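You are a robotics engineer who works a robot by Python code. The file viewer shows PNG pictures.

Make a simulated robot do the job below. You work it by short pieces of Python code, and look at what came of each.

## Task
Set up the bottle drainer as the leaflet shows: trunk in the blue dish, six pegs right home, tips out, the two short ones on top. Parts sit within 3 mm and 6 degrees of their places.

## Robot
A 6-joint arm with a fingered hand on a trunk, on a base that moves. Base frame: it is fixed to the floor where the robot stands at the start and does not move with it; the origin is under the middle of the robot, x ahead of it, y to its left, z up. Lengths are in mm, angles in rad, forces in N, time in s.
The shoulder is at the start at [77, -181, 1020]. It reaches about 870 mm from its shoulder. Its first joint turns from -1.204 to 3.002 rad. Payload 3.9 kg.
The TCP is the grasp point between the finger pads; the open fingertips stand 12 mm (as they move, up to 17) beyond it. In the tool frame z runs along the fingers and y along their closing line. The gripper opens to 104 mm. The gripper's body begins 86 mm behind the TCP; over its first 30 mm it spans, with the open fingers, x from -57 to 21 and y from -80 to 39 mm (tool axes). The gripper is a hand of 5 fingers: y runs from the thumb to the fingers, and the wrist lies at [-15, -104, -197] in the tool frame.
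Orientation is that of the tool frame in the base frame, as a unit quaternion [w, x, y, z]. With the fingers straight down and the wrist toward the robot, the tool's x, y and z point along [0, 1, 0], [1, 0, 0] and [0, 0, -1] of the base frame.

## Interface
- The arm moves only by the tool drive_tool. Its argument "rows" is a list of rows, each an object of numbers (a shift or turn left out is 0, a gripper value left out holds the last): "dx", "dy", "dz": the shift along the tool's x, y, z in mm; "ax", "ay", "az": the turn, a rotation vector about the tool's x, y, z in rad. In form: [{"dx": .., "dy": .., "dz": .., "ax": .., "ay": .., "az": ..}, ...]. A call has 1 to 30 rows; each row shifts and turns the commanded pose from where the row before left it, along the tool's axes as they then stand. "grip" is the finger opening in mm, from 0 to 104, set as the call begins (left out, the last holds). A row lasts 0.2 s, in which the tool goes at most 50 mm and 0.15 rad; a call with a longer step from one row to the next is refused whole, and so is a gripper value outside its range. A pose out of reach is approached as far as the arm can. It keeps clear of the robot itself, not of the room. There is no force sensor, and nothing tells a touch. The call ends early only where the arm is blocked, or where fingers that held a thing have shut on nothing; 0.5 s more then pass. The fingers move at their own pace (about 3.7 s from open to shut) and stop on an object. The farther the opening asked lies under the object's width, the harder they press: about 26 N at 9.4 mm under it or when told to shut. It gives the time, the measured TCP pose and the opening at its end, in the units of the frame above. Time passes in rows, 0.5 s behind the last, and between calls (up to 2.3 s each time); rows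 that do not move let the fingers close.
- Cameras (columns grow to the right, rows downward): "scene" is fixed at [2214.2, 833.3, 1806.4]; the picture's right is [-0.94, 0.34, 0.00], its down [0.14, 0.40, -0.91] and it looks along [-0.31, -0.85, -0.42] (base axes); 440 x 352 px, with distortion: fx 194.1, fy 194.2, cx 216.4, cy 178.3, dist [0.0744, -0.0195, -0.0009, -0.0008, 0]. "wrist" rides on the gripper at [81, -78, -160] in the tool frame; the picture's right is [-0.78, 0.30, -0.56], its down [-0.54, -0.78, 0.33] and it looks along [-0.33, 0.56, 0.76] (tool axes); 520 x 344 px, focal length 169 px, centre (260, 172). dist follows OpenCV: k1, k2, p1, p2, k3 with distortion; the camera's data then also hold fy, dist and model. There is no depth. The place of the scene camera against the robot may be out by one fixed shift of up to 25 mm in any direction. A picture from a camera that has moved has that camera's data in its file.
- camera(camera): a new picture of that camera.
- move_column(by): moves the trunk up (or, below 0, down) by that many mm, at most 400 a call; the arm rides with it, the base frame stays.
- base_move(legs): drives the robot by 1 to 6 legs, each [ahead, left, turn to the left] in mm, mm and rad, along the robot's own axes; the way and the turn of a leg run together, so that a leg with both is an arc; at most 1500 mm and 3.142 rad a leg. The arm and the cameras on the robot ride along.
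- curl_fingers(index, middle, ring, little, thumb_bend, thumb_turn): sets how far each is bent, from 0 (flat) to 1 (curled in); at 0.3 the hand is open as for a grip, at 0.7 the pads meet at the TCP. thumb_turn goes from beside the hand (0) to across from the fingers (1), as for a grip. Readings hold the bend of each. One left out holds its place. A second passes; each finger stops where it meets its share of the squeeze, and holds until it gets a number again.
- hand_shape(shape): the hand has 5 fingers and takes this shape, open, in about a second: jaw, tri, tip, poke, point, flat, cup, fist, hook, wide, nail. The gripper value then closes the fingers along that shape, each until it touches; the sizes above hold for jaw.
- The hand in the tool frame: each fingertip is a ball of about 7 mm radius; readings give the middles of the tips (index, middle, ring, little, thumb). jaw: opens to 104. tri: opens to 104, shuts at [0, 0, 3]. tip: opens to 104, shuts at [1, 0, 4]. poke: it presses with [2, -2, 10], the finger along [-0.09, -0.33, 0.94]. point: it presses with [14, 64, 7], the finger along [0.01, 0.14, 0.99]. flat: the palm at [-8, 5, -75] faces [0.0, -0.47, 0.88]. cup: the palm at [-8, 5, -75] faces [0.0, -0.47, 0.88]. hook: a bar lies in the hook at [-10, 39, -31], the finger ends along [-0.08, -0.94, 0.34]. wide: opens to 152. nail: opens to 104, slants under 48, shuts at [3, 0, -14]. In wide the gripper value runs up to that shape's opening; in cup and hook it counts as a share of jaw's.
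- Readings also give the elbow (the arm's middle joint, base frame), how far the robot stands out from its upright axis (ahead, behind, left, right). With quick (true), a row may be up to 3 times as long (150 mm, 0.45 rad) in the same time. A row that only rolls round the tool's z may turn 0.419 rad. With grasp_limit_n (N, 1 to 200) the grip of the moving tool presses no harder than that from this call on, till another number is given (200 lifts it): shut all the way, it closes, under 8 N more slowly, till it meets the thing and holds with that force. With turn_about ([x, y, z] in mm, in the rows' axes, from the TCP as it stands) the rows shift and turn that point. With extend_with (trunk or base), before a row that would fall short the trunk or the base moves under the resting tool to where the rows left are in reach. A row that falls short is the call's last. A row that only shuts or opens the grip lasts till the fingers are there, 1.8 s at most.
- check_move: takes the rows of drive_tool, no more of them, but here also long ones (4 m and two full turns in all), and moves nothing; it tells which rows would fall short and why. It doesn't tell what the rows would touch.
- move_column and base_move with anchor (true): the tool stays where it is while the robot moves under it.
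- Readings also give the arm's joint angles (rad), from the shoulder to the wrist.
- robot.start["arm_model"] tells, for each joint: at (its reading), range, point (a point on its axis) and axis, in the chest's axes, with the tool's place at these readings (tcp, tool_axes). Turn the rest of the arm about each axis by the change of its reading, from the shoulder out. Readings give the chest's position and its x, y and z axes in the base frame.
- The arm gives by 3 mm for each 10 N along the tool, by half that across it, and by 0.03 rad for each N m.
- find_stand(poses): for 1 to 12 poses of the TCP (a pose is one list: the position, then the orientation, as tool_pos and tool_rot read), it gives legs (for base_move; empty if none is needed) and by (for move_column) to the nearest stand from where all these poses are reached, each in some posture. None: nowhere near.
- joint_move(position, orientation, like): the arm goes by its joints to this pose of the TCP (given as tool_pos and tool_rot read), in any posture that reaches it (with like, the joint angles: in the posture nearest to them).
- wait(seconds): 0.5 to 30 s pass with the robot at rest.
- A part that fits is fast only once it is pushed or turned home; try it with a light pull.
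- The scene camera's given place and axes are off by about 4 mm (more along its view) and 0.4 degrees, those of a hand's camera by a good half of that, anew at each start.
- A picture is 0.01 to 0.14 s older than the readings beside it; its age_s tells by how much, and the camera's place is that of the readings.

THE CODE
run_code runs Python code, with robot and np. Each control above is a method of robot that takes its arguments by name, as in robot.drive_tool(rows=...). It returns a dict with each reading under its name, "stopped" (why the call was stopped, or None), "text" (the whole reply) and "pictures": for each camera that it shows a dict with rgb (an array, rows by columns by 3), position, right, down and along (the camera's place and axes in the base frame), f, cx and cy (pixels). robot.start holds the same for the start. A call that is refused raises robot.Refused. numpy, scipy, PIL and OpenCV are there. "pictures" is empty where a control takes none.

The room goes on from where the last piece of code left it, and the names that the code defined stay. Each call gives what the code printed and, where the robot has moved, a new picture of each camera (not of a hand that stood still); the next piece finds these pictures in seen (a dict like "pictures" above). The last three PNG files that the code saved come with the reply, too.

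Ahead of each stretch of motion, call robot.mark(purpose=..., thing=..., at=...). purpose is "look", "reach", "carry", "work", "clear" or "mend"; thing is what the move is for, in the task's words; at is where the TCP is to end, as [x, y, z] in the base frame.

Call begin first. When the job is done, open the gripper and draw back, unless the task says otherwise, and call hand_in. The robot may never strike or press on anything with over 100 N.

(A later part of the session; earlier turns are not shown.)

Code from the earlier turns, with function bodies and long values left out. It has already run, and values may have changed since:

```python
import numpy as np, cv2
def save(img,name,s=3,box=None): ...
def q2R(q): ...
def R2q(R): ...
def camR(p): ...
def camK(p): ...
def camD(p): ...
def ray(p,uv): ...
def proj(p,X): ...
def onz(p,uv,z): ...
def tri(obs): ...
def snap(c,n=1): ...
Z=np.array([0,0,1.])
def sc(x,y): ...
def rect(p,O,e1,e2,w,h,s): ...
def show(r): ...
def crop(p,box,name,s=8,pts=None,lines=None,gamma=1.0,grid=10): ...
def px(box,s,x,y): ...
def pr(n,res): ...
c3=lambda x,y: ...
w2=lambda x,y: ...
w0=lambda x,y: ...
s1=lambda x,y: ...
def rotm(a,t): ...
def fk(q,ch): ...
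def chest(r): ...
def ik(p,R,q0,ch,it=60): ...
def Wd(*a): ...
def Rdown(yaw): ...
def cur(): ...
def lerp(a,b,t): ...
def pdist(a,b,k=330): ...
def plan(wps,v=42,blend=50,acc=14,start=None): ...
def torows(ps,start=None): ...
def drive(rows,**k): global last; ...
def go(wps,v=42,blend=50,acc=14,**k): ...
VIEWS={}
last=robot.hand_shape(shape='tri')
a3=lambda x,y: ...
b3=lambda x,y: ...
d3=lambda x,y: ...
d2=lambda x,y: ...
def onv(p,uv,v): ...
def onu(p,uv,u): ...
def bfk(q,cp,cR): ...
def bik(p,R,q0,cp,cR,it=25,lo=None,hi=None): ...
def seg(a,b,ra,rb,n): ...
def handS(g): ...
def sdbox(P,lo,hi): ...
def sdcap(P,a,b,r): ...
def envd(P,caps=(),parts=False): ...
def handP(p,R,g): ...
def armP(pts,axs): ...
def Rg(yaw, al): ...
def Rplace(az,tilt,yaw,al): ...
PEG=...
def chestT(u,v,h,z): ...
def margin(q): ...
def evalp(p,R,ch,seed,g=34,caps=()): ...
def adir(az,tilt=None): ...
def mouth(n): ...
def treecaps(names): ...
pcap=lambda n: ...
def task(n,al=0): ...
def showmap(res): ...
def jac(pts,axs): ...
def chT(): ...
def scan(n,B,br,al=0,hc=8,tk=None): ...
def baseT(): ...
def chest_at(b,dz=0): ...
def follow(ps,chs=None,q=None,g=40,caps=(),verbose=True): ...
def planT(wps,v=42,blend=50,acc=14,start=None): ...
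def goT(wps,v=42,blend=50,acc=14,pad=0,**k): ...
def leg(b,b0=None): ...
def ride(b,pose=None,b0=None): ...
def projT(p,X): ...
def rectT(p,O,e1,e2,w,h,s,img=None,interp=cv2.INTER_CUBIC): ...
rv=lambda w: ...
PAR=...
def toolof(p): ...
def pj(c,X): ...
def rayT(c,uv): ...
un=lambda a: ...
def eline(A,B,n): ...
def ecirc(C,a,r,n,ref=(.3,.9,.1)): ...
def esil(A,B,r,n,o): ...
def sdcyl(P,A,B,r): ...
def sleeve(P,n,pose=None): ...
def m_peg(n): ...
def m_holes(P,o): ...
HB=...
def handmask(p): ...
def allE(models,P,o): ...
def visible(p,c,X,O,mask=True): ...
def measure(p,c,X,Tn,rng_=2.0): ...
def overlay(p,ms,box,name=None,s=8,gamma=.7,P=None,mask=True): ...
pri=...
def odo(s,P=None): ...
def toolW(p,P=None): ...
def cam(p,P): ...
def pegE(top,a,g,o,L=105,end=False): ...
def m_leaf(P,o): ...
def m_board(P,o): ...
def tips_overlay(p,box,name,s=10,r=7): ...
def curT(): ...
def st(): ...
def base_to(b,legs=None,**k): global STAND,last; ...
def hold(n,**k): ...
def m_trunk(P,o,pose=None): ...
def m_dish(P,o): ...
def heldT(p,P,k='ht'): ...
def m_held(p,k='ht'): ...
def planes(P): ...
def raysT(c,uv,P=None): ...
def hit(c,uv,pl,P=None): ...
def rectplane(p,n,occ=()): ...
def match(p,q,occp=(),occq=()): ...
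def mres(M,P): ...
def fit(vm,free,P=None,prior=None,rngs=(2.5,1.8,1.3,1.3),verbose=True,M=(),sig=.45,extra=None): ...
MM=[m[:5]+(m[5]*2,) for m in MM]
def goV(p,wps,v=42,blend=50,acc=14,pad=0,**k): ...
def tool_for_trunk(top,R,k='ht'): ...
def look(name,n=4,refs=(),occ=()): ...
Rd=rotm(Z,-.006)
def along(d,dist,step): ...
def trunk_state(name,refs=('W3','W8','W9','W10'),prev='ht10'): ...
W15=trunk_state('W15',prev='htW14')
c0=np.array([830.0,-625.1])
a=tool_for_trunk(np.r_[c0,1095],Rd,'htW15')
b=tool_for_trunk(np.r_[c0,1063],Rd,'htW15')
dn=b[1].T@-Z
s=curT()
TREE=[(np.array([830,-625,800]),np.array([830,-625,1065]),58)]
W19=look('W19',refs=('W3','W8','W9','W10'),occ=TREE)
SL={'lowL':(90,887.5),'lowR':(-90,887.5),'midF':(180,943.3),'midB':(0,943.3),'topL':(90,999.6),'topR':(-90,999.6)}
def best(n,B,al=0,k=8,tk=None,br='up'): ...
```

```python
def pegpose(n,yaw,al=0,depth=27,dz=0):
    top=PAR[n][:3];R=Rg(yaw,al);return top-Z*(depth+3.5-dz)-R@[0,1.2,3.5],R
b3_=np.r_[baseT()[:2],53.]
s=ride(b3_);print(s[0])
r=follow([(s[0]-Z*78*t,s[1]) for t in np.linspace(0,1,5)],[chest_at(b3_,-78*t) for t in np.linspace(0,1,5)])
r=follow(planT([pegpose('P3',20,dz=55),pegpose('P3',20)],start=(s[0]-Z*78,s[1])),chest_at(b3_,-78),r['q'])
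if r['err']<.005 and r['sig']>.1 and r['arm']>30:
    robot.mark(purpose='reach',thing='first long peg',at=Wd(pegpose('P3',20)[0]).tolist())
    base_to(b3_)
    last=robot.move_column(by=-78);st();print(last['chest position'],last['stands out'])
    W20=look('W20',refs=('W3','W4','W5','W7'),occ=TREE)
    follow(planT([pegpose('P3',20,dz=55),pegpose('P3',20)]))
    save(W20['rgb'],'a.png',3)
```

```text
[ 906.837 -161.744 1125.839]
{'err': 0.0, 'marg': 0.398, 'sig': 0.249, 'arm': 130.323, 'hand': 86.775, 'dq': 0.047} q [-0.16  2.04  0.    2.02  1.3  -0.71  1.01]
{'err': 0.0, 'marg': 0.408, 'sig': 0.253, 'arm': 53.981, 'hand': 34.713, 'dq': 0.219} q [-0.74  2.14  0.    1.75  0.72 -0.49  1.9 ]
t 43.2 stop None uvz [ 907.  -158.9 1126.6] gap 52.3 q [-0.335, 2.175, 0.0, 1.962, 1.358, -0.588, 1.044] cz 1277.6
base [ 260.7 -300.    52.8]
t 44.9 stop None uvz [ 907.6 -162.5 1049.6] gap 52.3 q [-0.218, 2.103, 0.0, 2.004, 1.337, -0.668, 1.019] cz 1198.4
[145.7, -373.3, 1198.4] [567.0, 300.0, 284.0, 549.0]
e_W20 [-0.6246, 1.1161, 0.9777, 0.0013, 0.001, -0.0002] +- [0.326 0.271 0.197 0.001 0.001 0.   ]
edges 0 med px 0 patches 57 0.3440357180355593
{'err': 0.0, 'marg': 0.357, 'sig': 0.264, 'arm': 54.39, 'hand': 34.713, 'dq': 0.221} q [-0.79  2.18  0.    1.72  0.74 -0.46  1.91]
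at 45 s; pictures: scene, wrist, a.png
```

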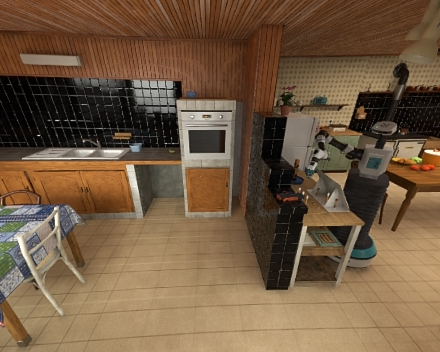

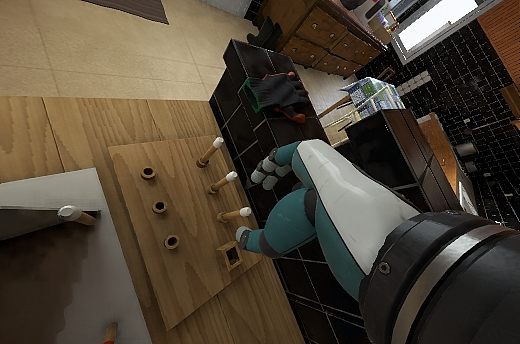

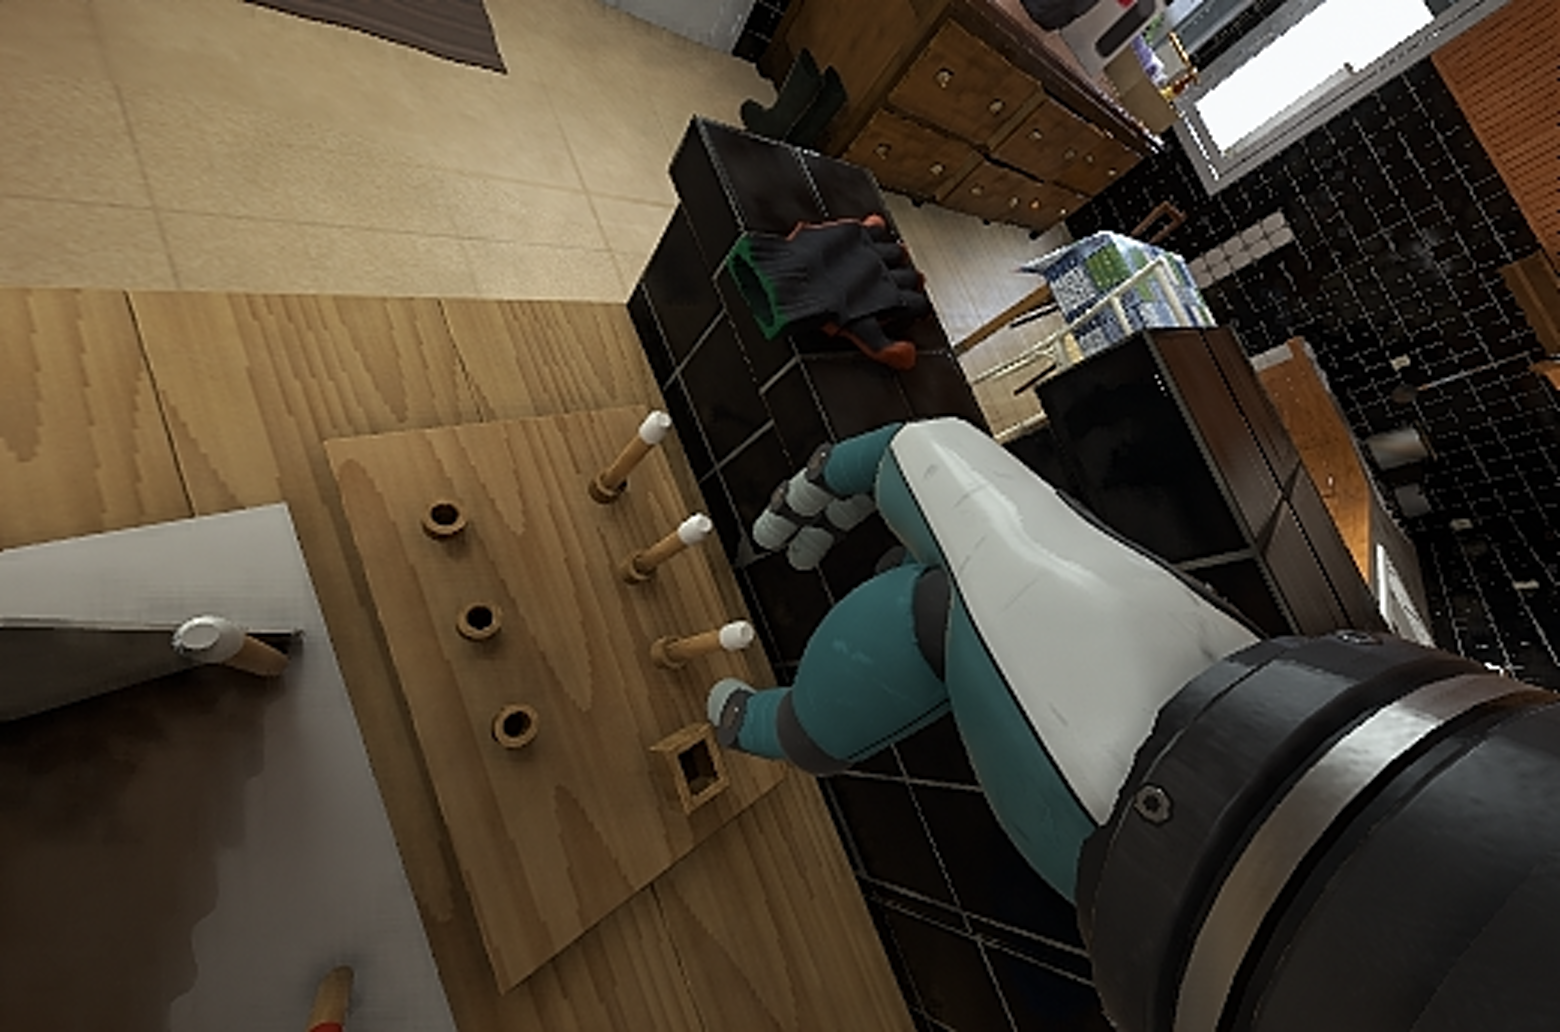

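```python
goV(W20,[pegpose('P3',20,dz=75),pegpose('P3',20,dz=46)],v=36,acc=12,grip=36)
W21=look('W21',refs=('W3','W20','W5','W6'),occ=TREE)
PM=[m_holes]+[m_peg(n) for n in('P1','P2','P3')]
fit([(VIEWS[k],PM) for k in('W3','W4','W5','W6','W20','W21')],['P1','P2','P3','pg'])
overlay(W21,PM,(130,140,290,260),'a.png',8)
print(toolW(W21)[0],pegpose('P3',20)[0])
S4=snap('scene',6);crop(S4,(285,120,385,215),'b.png',12)
```

```text
t 47.2 stop None uvz [ 969.1 -176.4  942.2] gap 35.9 q [-0.639, 2.155, 0.0, 1.798, 0.911, -0.555, 1.71] cz 1198.6
e_W21 [-0.0248, 0.1024, 0.0687, 0.0001, 0.0, 0.0] +- [0.589 0.732 0.85  0.002 0.002 0.002]
edges 0 med px 0 patches 2 0.2663739448217454
P1 [970.213, -26.5072, 924.6419, -0.001, -0.0023] +- [0.294 0.369 0.617 0.006 0.007]
P2 [970.927, -101.2895, 923.3472, 0.0077, 0.0046] +- [0.319 0.202 0.65  0.006 0.004]
P3 [970.7278, -176.7843, 923.9683, -0.0046, 0.0012] +- [0.323 0.115 0.619 0.006 0.002]
pg [8.1924, 19.0177, 7.0409] +- [0.057 0.377 0.044]
edges 1153 med px 0.14784115010289878 patches 0 0
[ 969.071 -176.325  942.261] [ 969.6   -177.195  896.968]
at 47 s; pictures: scene, wrist, a.png, b.png
```

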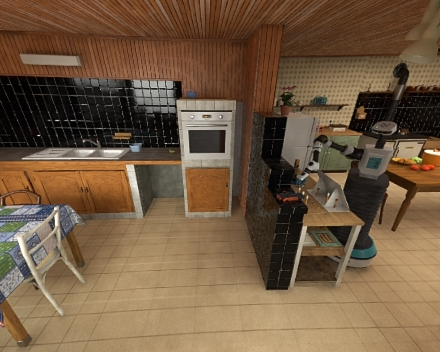

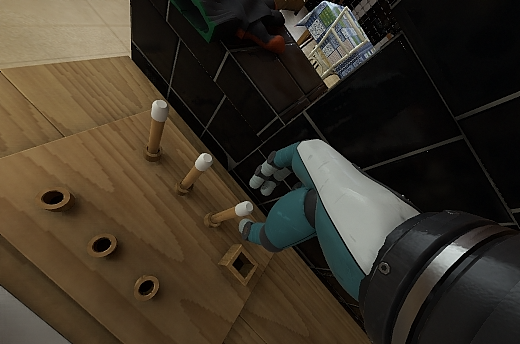

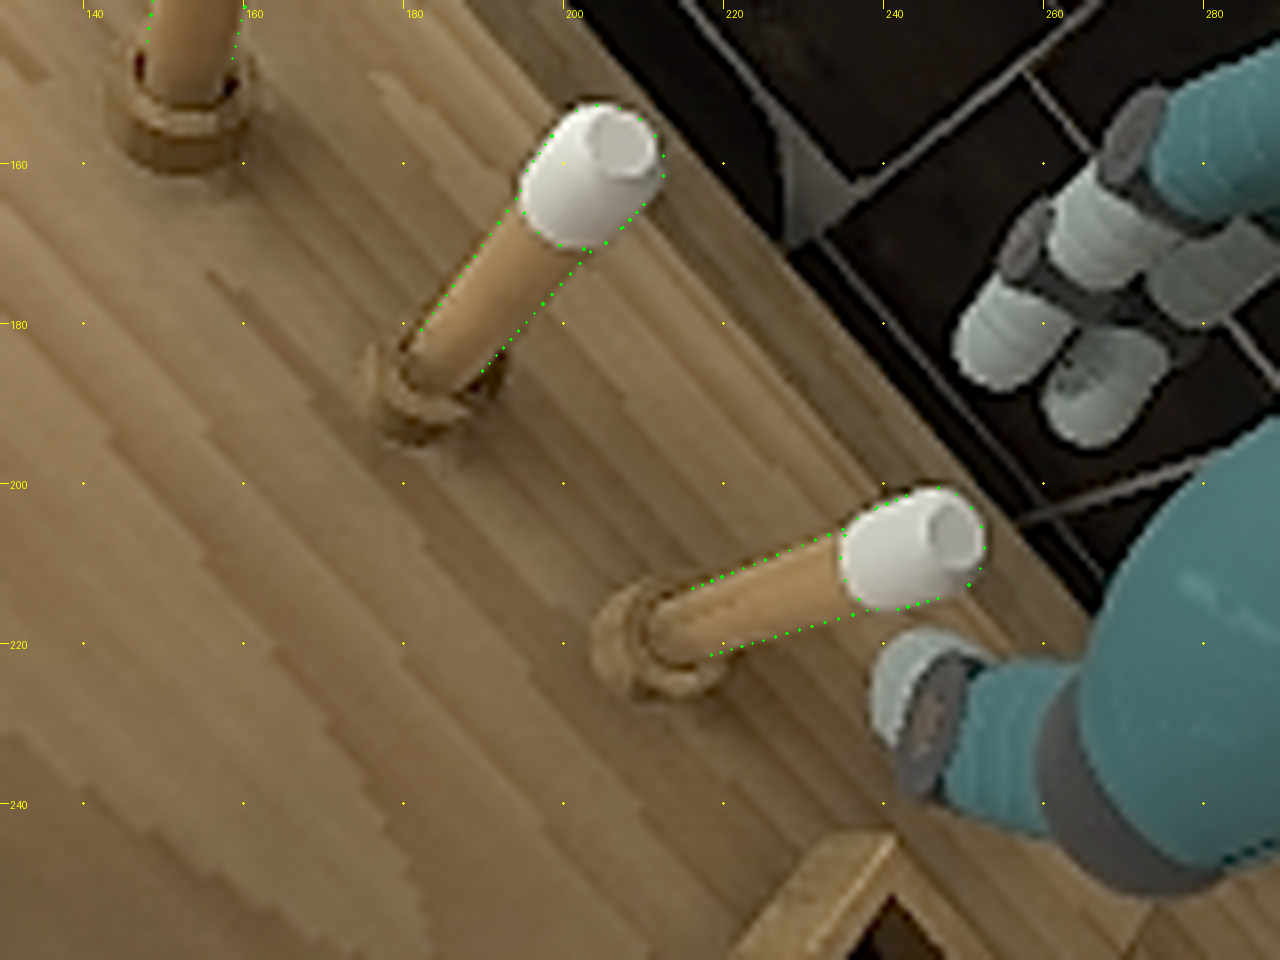

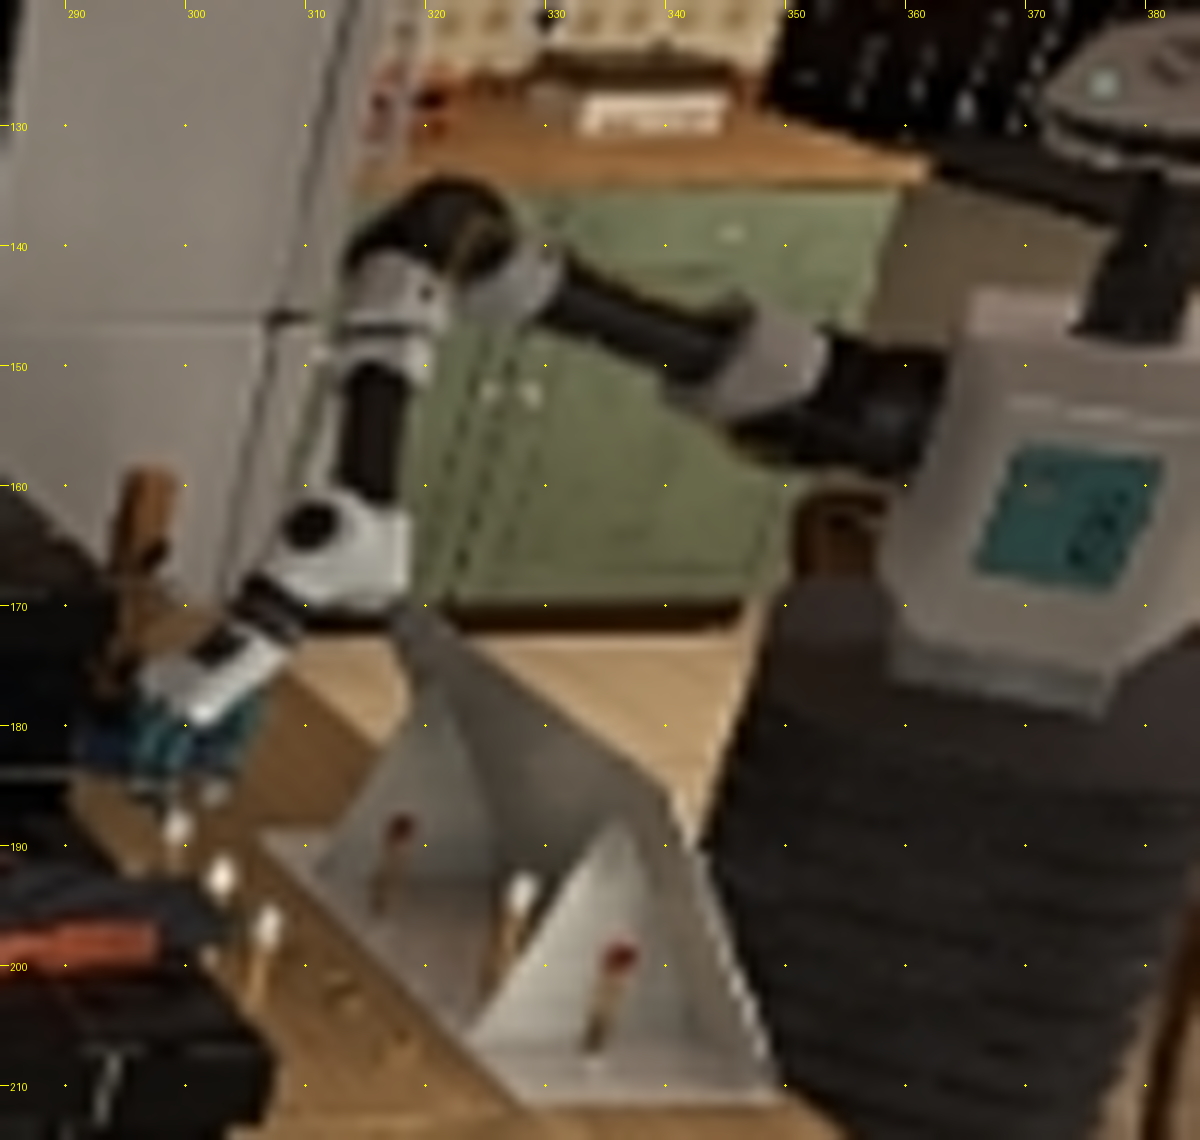

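```python
goV(W21,[pegpose('P3',20)],v=20,acc=10)
hold(1,grip=0);print(last['fingertips'])
W22=look('W22',refs=('W21','W6'),occ=TREE)
overlay(W22,PM,(170,140,310,260),'a.png',9)
```

```text
t 48.3 stop None uvz [ 970.6 -176.4  899.2] gap 35.9 q [-0.782, 2.173, 0.0, 1.735, 0.752, -0.468, 1.895] cz 1198.7
t 50.4 stop None uvz [ 970.4 -176.6  899.5] gap 4.9 q [-0.78, 2.171, 0.0, 1.735, 0.749, -0.469, 1.897] cz 1198.7
[[7.9, 2.7, 1.9], [-12.5, 10.7, 4.4], [-25.4, -6.9, -61.0], [-35.4, -8.2, -66.2], [2.8, -6.4, 2.5]]
at 50 s; pictures: scene, wrist, a.png
```

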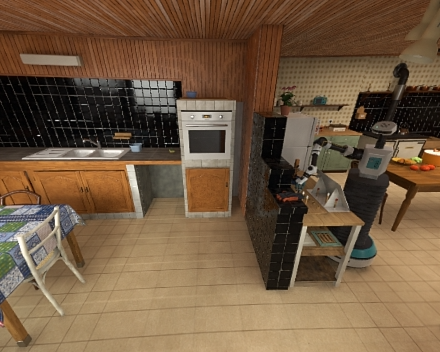

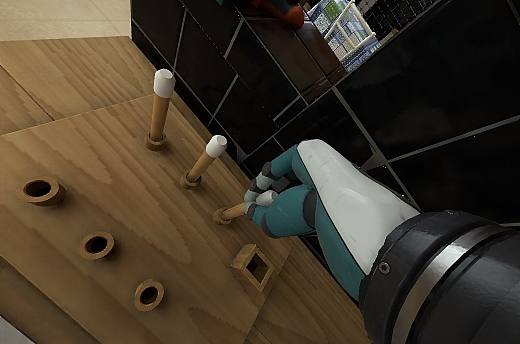

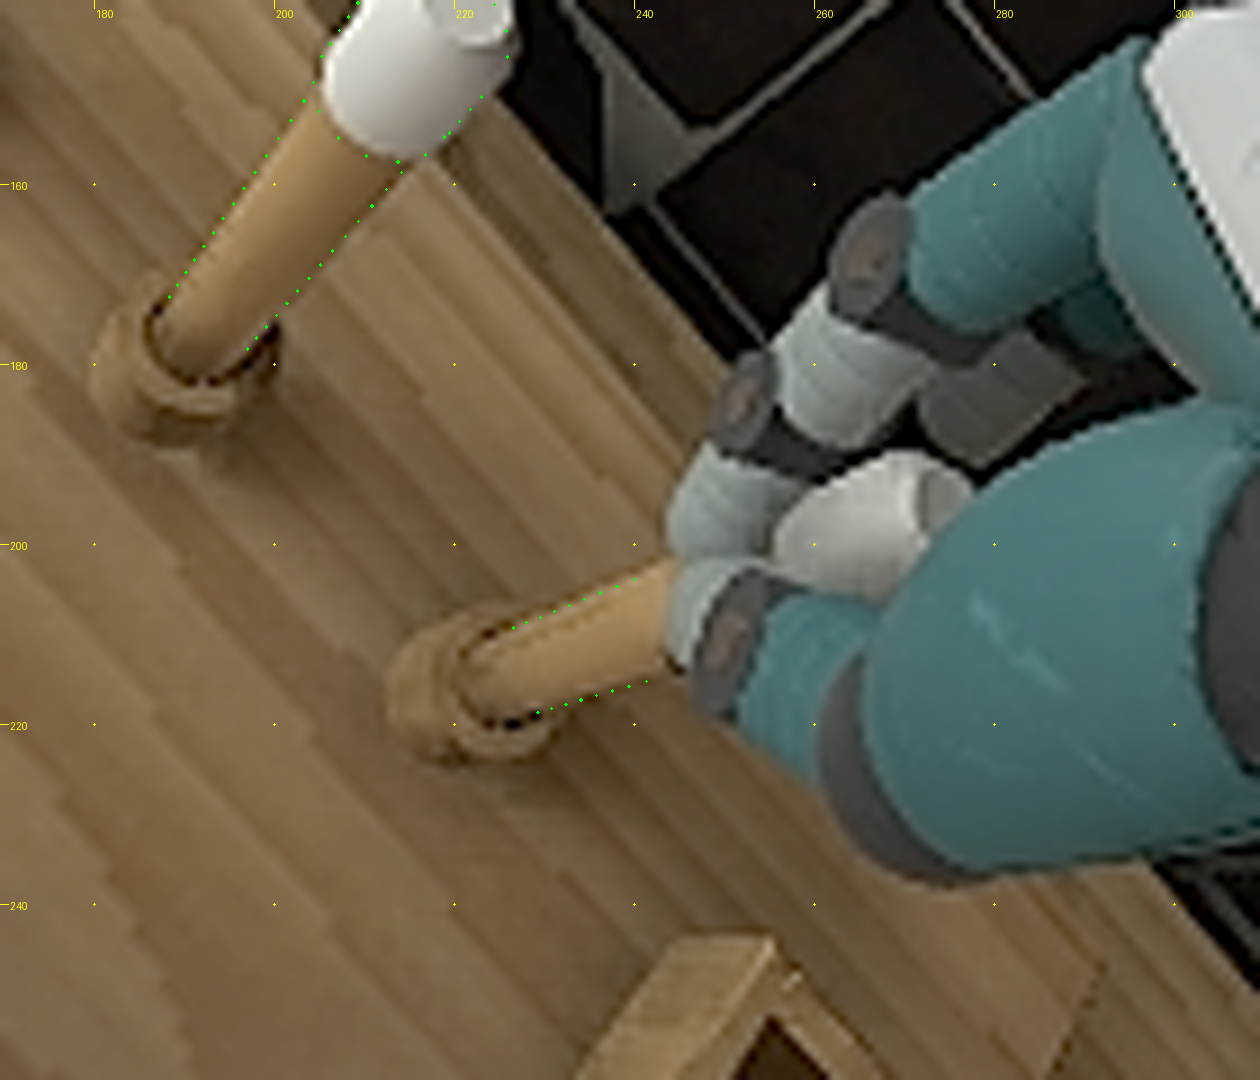

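```python
def arc(C,a,r,o,t0,t1,n):
    d=o-C;d=un(d-a*(d@a));s=np.cross(a,d);t=np.radians(np.linspace(t0,t1,n))[:,None];return C+r*(np.cos(t)*d+np.sin(t)*s),-np.sin(t)*d+np.cos(t)*s
def pegE(top,a,g,o,L=105,end=False):
    E=[arc(top-a*g[1],a,g[0],o,-80,80,12),ecirc(top,a,g[4],12)]+esil(top-a*g[3],top-a*g[1],g[0],5,o)+esil(top-a*(g[1]+5),top-a*L,g[2],18,o)
    if end: E.append(arc(top-a*L,a,g[2],o,-75,75,13))
    return E,[lambda X:sdcyl(X,top-a*g[3],top-a*g[1],g[0]),lambda X:sdcyl(X,top-a*g[3],top-a*L,g[2])]
PAR['pg']=np.array([8.2,20,7,4,4.6]);pri['pg']=2.
for n in('P1','P2','P3'): PAR[n][2]=925
fit([(VIEWS[k],PM) for k in('W3','W4','W5','W6','W20','W21')]+[(W22,PM[:3])],['P1','P2','P3','pg','h1','h2','h3','hr','e_W21','e_W22'],M=W21['M']+W22['M'])
def heldP(P,k,al=0):
    h=P[k];G=rotm(np.array([0,1.,0]),np.radians(al));a=G@un([h[3],h[4],1]);g=np.array([0,0,3.5])+G@[h[0],h[1],0];return g-a*h[2],a   # top, axis toward the end (tool frame)
def m_hp(p,k,al=0,Lk='L'):
    def f(P,o):
        tp,tR=toolW(p,P);t,a=heldP(P,k,al);return pegE(tp+tR@t,-tR@a,P['pg'],o,P[Lk][0] if isinstance(Lk,str) else Lk,isinstance(Lk,str))
    return f
def thinmask(p):
    m=np.zeros((344,520),np.uint8);cv2.fillPoly(m,[HB,np.array([[243,203],[256,202],[262,206],[269,205],[277,194],[290,184],[300,240],[258,236],[243,215]]),np.array([[242,202],[243,190],[262,160],[300,140],[280,187],[264,188],[257,195],[253,202]])],1) if False else None
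    for poly in (HB,[[243,203],[254,202],[262,206],[269,205],[277,194],[290,184],[300,240],[258,236],[243,215]],[[243,202],[243,190],[262,160],[300,140],[280,187],[264,188],[257,195],[253,202]]): cv2.fillPoly(m,[np.array(poly)],1)
    p['hm']=m
thinmask(W22)
tp,tR=toolW(W22);s0=PAR['P3'][2]-(tp[2]-3.5)
PAR['hp']=np.array([-2,3,s0,0.02,-.02]);pri['hp']=(PAR['hp'].copy(),[2,2,.5,.05,.05])
fit([(W22,[m_hp(W22,'hp',0,105)])],['hp'])
t,a=heldP(PAR,'hp');print('at holder mouth',tp+tR@(t+a*110),'expected',PAR['P3'][:3]-110*un([*PAR['P3'][3:],1]))
overlay(W22,PM[:3]+[m_hp(W22,'hp',0,105)],(170,125,300,245),'a.png',10)
def place_pose(n,yaw,gap,k='hp',al=0,L=130,P=None):
    P=P or PAR;m,ax=sleeve(P,n);R=Rplace(SL[n][0],40,yaw,al);t,a=heldP(P,k,al)
    w=np.cross(R@a,-ax);R=rv(w/np.linalg.norm(w)*np.arcsin(np.linalg.norm(w)))@R
    return m+ax*gap-R@(t+a*L),R
PAR['sl'][4]=np.radians(40);PAR['tp'][2]=1060.5
lift=(tp+[0,0,125],tR)
r0=follow(planT([lift]),g=14)
for h in (24,27,30,33,36):
    for y in (45,60,75,90):
        b=np.r_[baseT()[:2],h];s=ride(b,lift);print(h,y,end=' ')
        follow(planT([place_pose('lowL',y,30),place_pose('lowL',y,-40)],start=s),chest_at(b),r0['q'],g=14,caps=treecaps([]))
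```

```text
P1 [970.242, -26.728, 928.0643, 0.0056, 0.0018] +- [0.223 0.279 0.468 0.005 0.005]
P2 [970.4916, -101.8071, 928.1221, 0.0067, 0.0024] +- [0.243 0.147 0.483 0.005 0.003]
P3 [970.5189, -176.9418, 928.5173, 0.0, 0.0004] +- [0.269 0.098 0.546 0.005 0.002]
pg [8.2222, 22.0958, 7.0633, 4.0, 5.0204] +- [0.045 0.207 0.032 2.    0.052]
h1 [849.7348, -27.1016, 815.8578] +- [0.113 0.351 0.892]
h2 [849.9673, -101.8566, 815.7264] +- [0.11  0.182 0.893]
h3 [850.3073, -176.7397, 815.2014] +- [0.119 0.132 0.797]
hr [7.8888] +- [0.042]
e_W21 [0.1599, -0.3481, 0.6782, 0.0, 0.0004, 0.0009] +- [0.155 0.109 0.279 0.001 0.001 0.001]
e_W22 [-0.5479, -0.1065, -0.1706, -0.0, 0.0001, 0.0013] +- [0.184 0.109 0.279 0.001 0.001 0.001]
edges 1679 med px 0.08426313718599746 patches 2 0.359923447351592
hp [-2.7451, 4.5528, 32.7674, 0.0246, -0.0424] +- [0.425 0.46  0.491 0.014 0.014]
edges 34 med px 0.08830519482049008 patches 0 0
at holder mouth [ 970.898 -176.75   818.686] expected [ 970.519 -176.986  818.517]
{'err': 0.0, 'marg': 0.383, 'sig': 0.268, 'arm': 57.307, 'hand': 32.504, 'dq': 0.137} q [-0.43  2.18  0.    1.82  1.24 -0.64  1.41]
24 45 {'err': 0.0, 'marg': 0.281, 'sig': 0.261, 'arm': 56.416, 'hand': 19.446, 'dq': 0.118} q [-0.5   2.04  0.    2.15  0.95 -0.91  0.59]
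24 60 {'err': 0.0, 'marg': 0.207, 'sig': 0.272, 'arm': 64.019, 'hand': 23.643, 'dq': 0.128} q [-0.49  2.13  0.    2.08  1.28 -0.78  0.18]
24 75 {'err': 0.0, 'marg': 0.06, 'sig': 0.194, 'arm': 72.933, 'hand': 15.219, 'dq': 0.155} q [-0.55  2.3   0.    1.96  1.75 -0.66 -0.33]
24 90 {'err': 0.096, 'marg': 0.0, 'sig': 0.171, 'arm': 90.981, 'hand': 10.788, 'dq': 0.197} q [-0.65  2.48  0.    1.77  2.31 -0.7  -0.95]
27 45 {'err': 0.0, 'marg': 0.311, 'sig': 0.167, 'arm': 49.381, 'hand': 19.446, 'dq': 0.156} q [-0.37  1.8   0.    2.18  0.92 -1.12  0.45]
27 60 {'err': 0.0, 'marg': 0.368, 'sig': 0.185, 'arm': 60.964, 'hand': 23.643, 'dq': 0.145} q [-0.36  1.89  0.    2.1   1.21 -0.99  0.1 ]
27 75 {'err': 0.0, 'marg': 0.233, 'sig': 0.217, 'arm': 73.71, 'hand': 15.219, 'dq': 0.168} q [-0.44  2.09  0.    2.    1.6  -0.84 -0.29]
27 90 {'err': 0.0, 'marg': 0.08, 'sig': 0.183, 'arm': 89.868, 'hand': 10.788, 'dq': 0.196} q [-0.56  2.3   0.    1.83  2.1  -0.78 -0.82]
30 45 {'err': 0.024, 'marg': 0.292, 'sig': -0.0, 'arm': 31.491, 'hand': 19.446, 'dq': 0.275} q [-0.1   1.35  0.    2.17  0.79 -1.52  0.16]
30 60 {'err': 0.017, 'marg': 0.366, 'sig': -0.0, 'arm': 51.768, 'hand': 23.643, 'dq': 0.291} q [-0.07  1.43  0.    2.11  1.05 -1.46 -0.09]
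30 75 {'err': 0.0, 'marg': 0.388, 'sig': 0.112, 'arm': 73.402, 'hand': 15.219, 'dq': 0.17} q [-0.25  1.78  0.    2.02  1.43 -1.14 -0.31]
30 90 {'err': 0.0, 'marg': 0.243, 'sig': 0.186, 'arm': 89.731, 'hand': 10.788, 'dq': 0.192} q [-0.44  2.09  0.    1.88  1.89 -0.94 -0.71]
33 45 {'err': 0.314, 'marg': 0.096, 'sig': -0.0, 'arm': 18.177, 'hand': 19.446, 'dq': 0.5} q [ 0.06  1.05  0.    2.2   0.74 -1.85  0.05]
33 60 {'err': 0.273, 'marg': 0.195, 'sig': -0.0, 'arm': 33.745, 'hand': 23.643, 'dq': 0.511} q [ 0.09  1.16  0.    2.13  0.98 -1.76 -0.14]
33 75 {'err': 0.129, 'marg': 0.353, 'sig': -0.001, 'arm': 64.428, 'hand': 15.219, 'dq': 0.346} q [-0.15  1.65  0.    2.04  1.39 -1.31 -0.3 ]
33 90 {'err': 0.0, 'marg': 0.39, 'sig': 0.07, 'arm': 90.047, 'hand': 10.788, 'dq': 0.204} q [-0.19  1.73  0.    1.92  1.61 -1.28 -0.64]
36 45 {'err': 0.481, 'marg': 0.0, 'sig': -0.003, 'arm': 22.062, 'hand': 19.446, 'dq': 0.5} q [-0.19  1.5   0.    2.28  1.06 -1.55  0.39]
36 60 {'err': 0.432, 'marg': 0.035, 'sig': -0.0, 'arm': 34.095, 'hand': 23.643, 'dq': 0.516} q [-0.15  1.58  0.    2.19  1.26 -1.44  0.08]
36 75 {'err': 0.334, 'marg': 0.083, 'sig': -0.0, 'arm': 43.539, 'hand': 15.219, 'dq': 0.501} q [ 0.2   1.12  0.    2.01  1.14 -1.92 -0.37]
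36 90 {'err': 0.176, 'marg': 0.327, 'sig': -0.049, 'arm': 72.889, 'hand': 10.788, 'dq': 0.439} q [ 0.04  1.4   0.    1.94  1.39 -1.62 -0.59]
at 50 s; pictures: a.png
```

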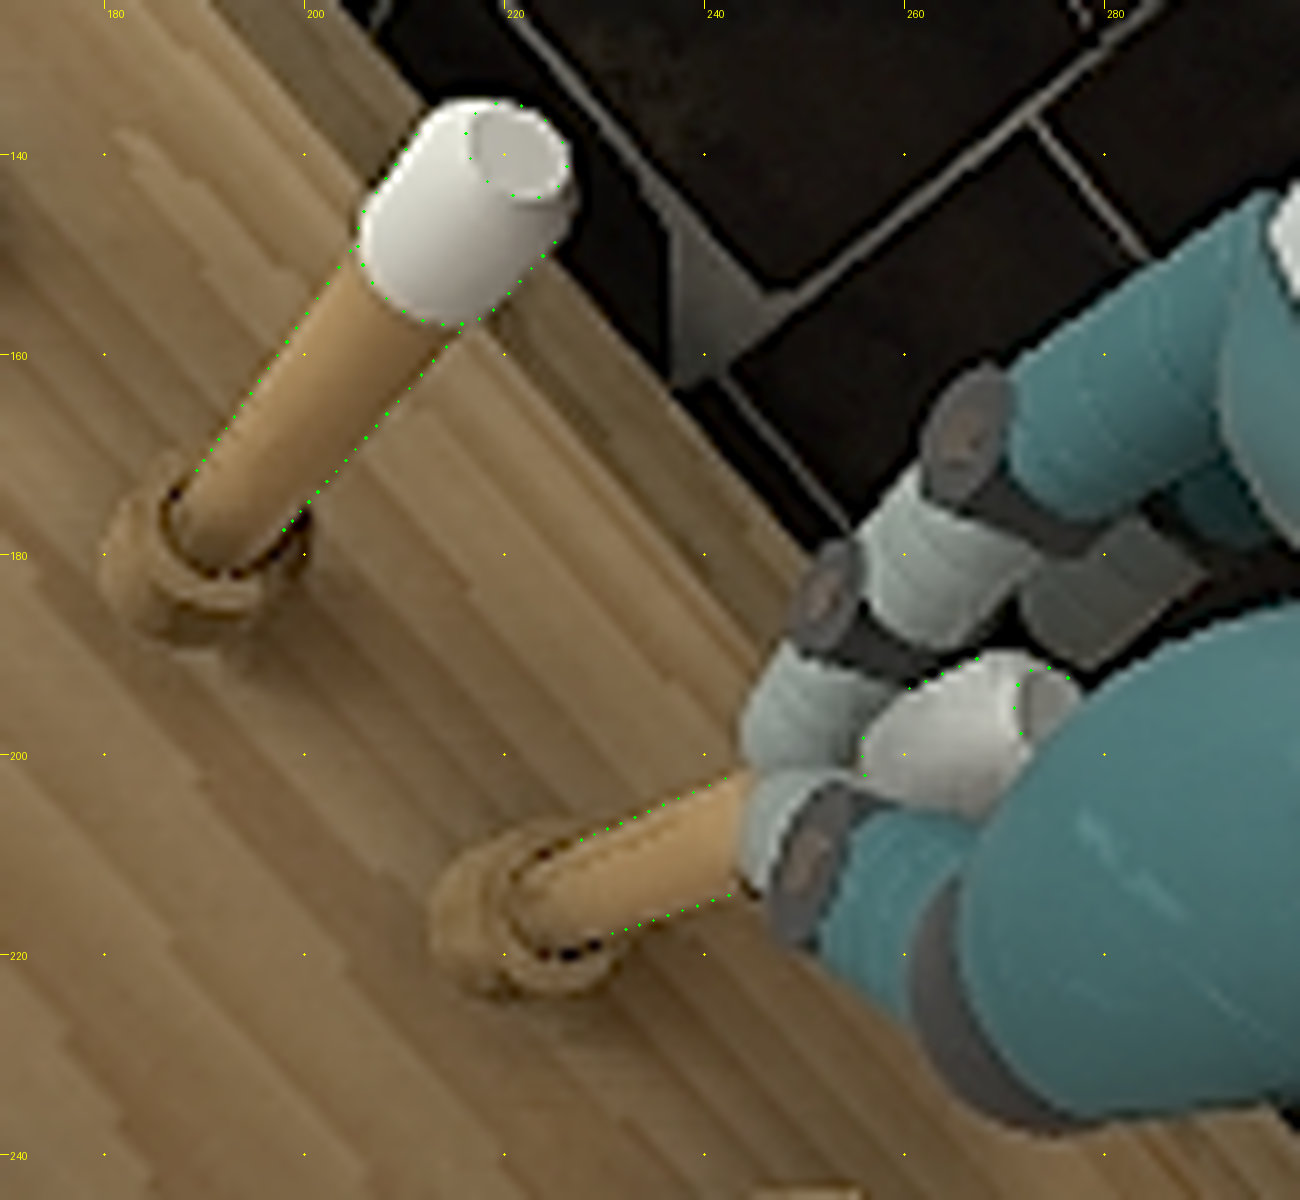

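```python
robot.mark(purpose='carry',thing='first long peg',at=Wd(place_pose('lowL',57,-30,L=134)[0]).tolist())
goV(W22,[(tp-tR@a*30,tR),lift],v=30,acc=7,blend=8)
W23=look('W23',refs=('W21','W6','W20','W7'),occ=TREE);thinmask(W23);print(last['fingertips'])
PAR['L']=np.array([133.]);pri['L']=3.
PAR['hp23']=PAR['hp'].copy();pri['hp23']=(PAR['hp'].copy(),[.4,.4,.4,.05,.05])
fit([(W23,[m_hp(W23,'hp23')])],['hp23'],rngs=(4,3,2,1.3,1.3))
overlay(W23,[m_hp(W23,'hp23')],(195,165,295,245),'a.png',13)
overlay(W23,[m_trunk,m_dish],(260,240,380,344),'b.png',11,gamma=.5)
```

```text
STOPPED time: 52.4
tool_pos: [865.3, -467.1, 1020.5]
tool_rot: [-0.005, 0.694, 0.72, 0.001]
finger_gap: 0.1
shape: tri
bend: [0.72, 0.74, 1.0, 1.0, 0.75, 1.0]
fingertips: [[9.5, 2.4, 1.1], [-9.8, -3.3, -1.7], [-24.6, -4.1, -67.1], [-37.3, -4.7, -70.6], [0.5, 12.8, -4.0]]
joint angles: [-0.419, 2.173, 0.0, 1.841, 1.21, -0.658, 1.436]
elbow: [530.0, -656.7, 1351.4]
joints allow a turn about the tool's z of: [0.698, -0.349]
trunk travel left (down, up): [-304.0, 153.0]
robot x, y, heading: [155.2, -365.9, 0.607]
stands out: [569.0, 300.0, 284.0, 557.0]
chest position: [147.0, -373.4, 1200.0]
chest axes: [[0.8197, 0.5693, -0.0642], [-0.5702, 0.8215, 0.0038], [0.0549, 0.0335, 0.9979]]
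stopped in row 9: the held thing left the tool; the commanded pose is now the measured one
t 52.4 stop stopped in row 9: the held thing left the tool; the commanded pose is now the measured one uvz [ 967.8 -176.6 1020.4] gap 0.1 q [-0.419, 2.173, 0.0, 1.841, 1.21, -0.658, 1.436] cz 1200.0
e_W23 [0.502, 4.7455, -2.9916, 0.0034, 0.0013, 0.0022] +- [0.396 0.358 0.376 0.002 0.002 0.001]
edges 0 med px 0 patches 33 2.167650753311463
[[9.5, 2.4, 1.1], [-9.8, -3.3, -1.7], [-24.6, -4.1, -67.1], [-37.3, -4.7, -70.6], [0.5, 12.8, -4.0]]
hp23 [-2.5933, 4.5639, 32.6981, 0.0469, -0.0308] +- [0.267 0.298 0.369 0.009 0.005]
edges 53 med px 0.2499500856768429 patches 0 0
at 53 s; pictures: scene, wrist, a.png, b.png
```

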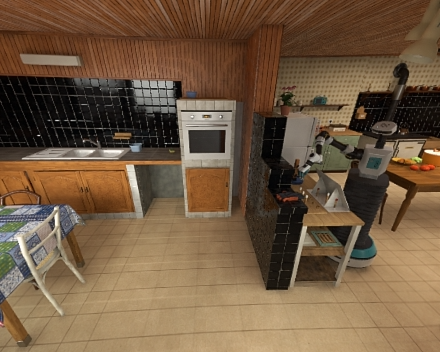

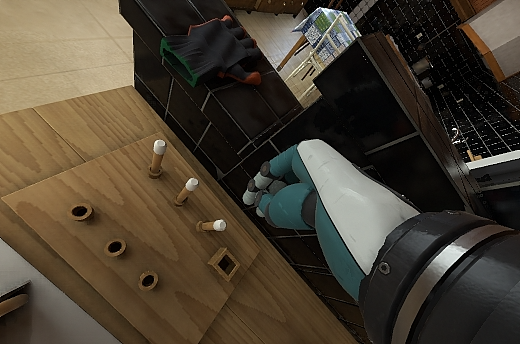

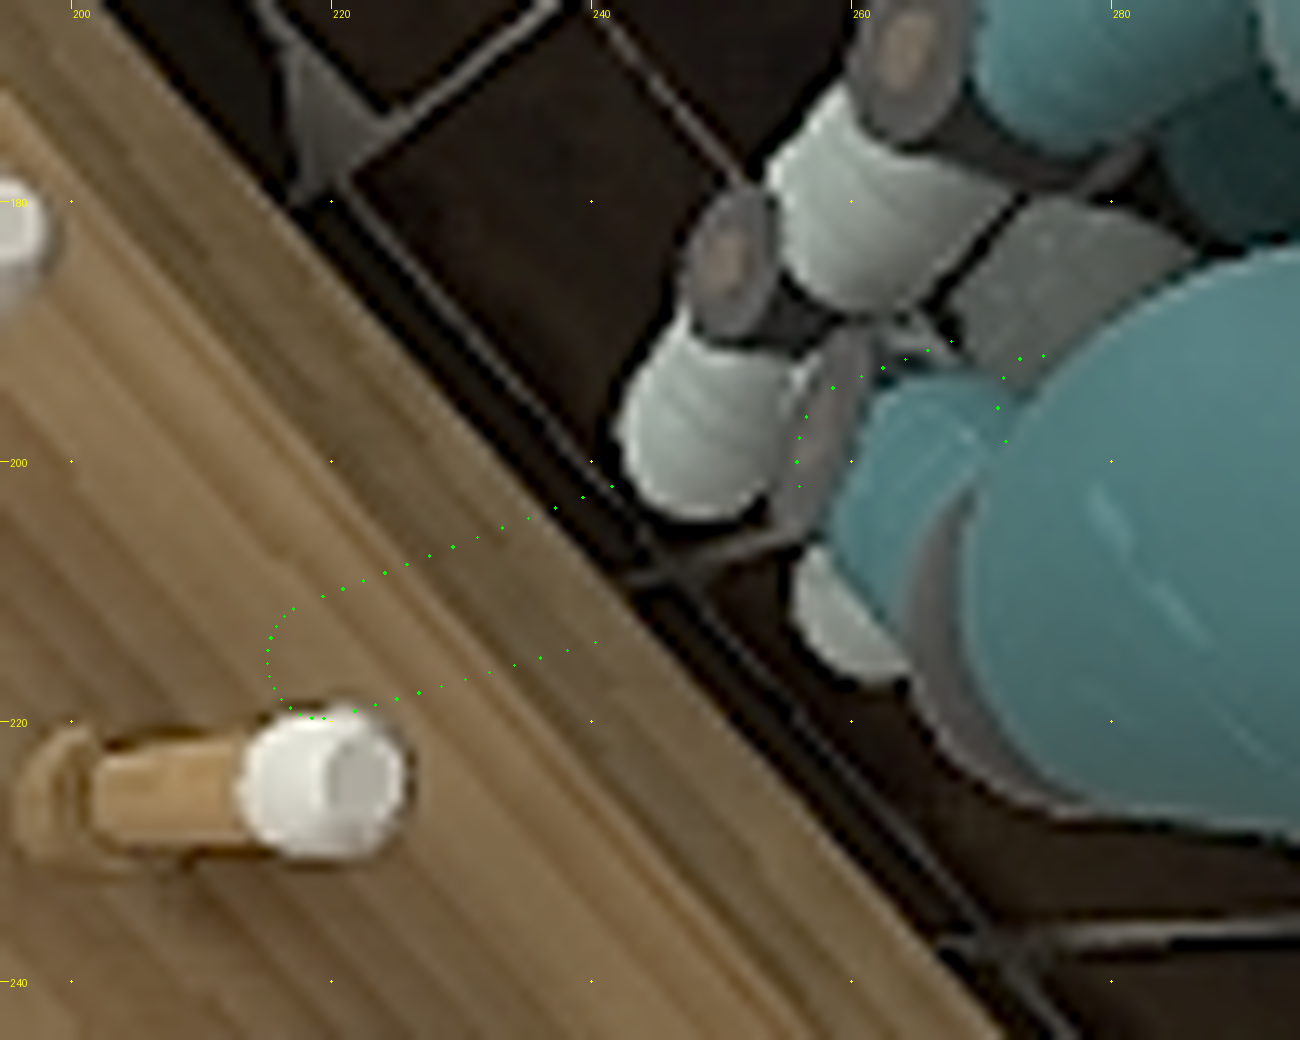

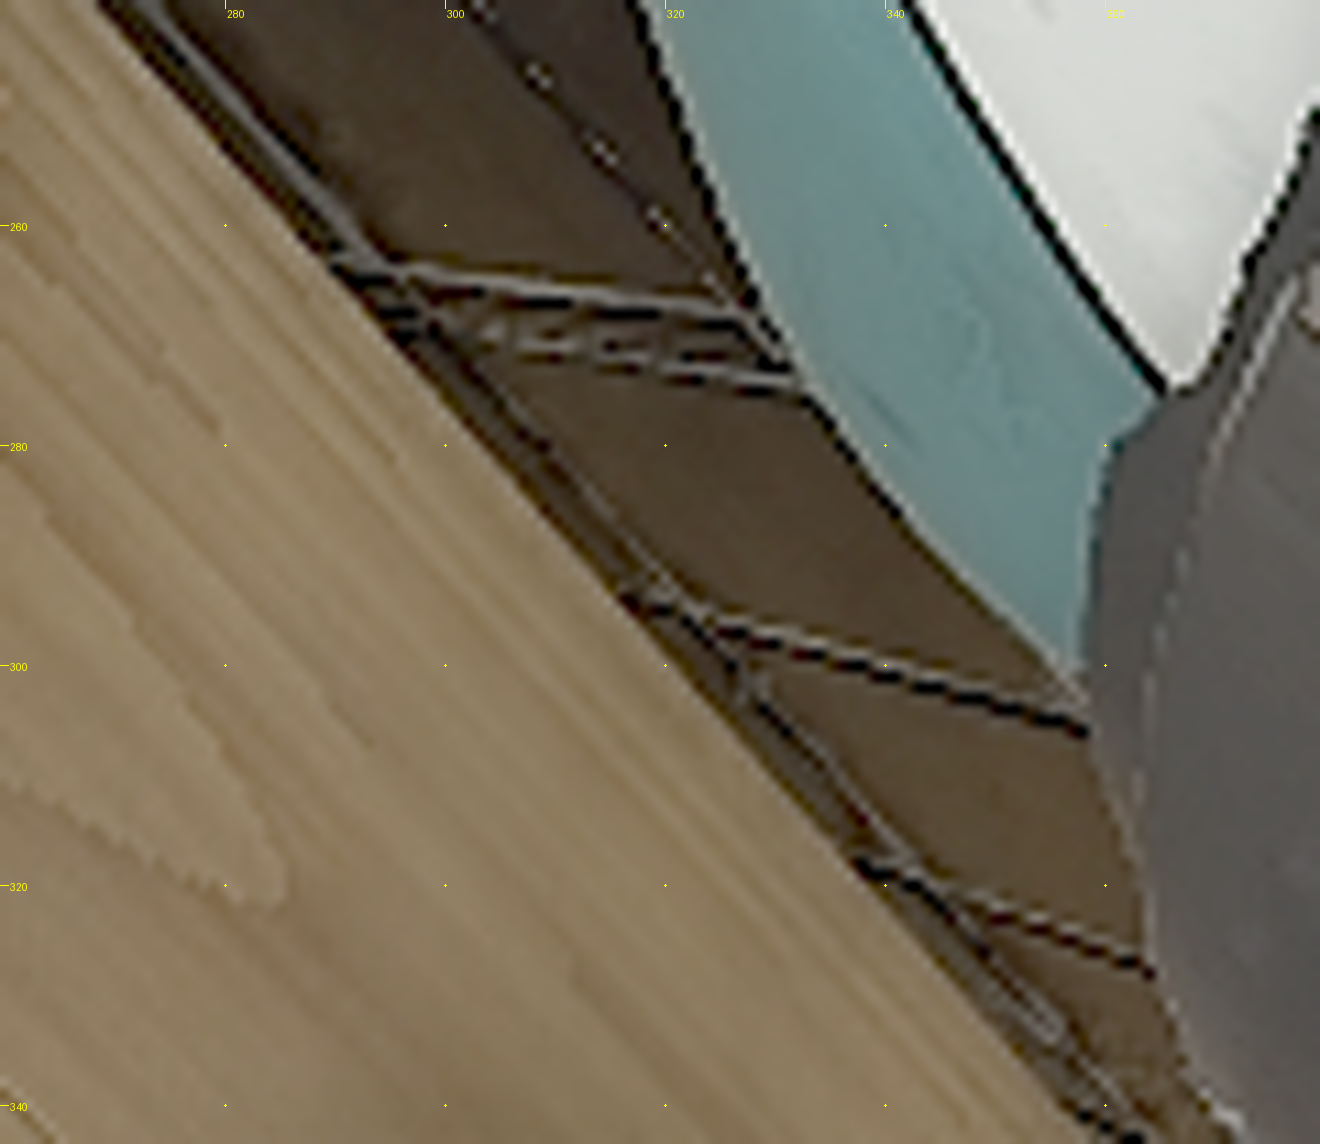

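```python
MM[:]=[m for m in MM if m[1] is not W23]
W23=look('W23',refs=('W21','W6','W20','W7'),occ=TREE)
print(toolW(W23)[0])
overlay(W23,PM,(140,130,260,260),'a.png',10)
S5=snap('scene',6);crop(S5,(285,165,345,215),'b.png',20)
```

```text
e_W23 [0.6968, 4.6367, -2.9452, 0.0031, 0.0012, 0.0022] +- [0.397 0.359 0.381 0.002 0.002 0.001]
edges 0 med px 0 patches 33 2.425901363473007
[ 968.893 -171.758 1017.495]
at 53 s; pictures: a.png, b.png
```

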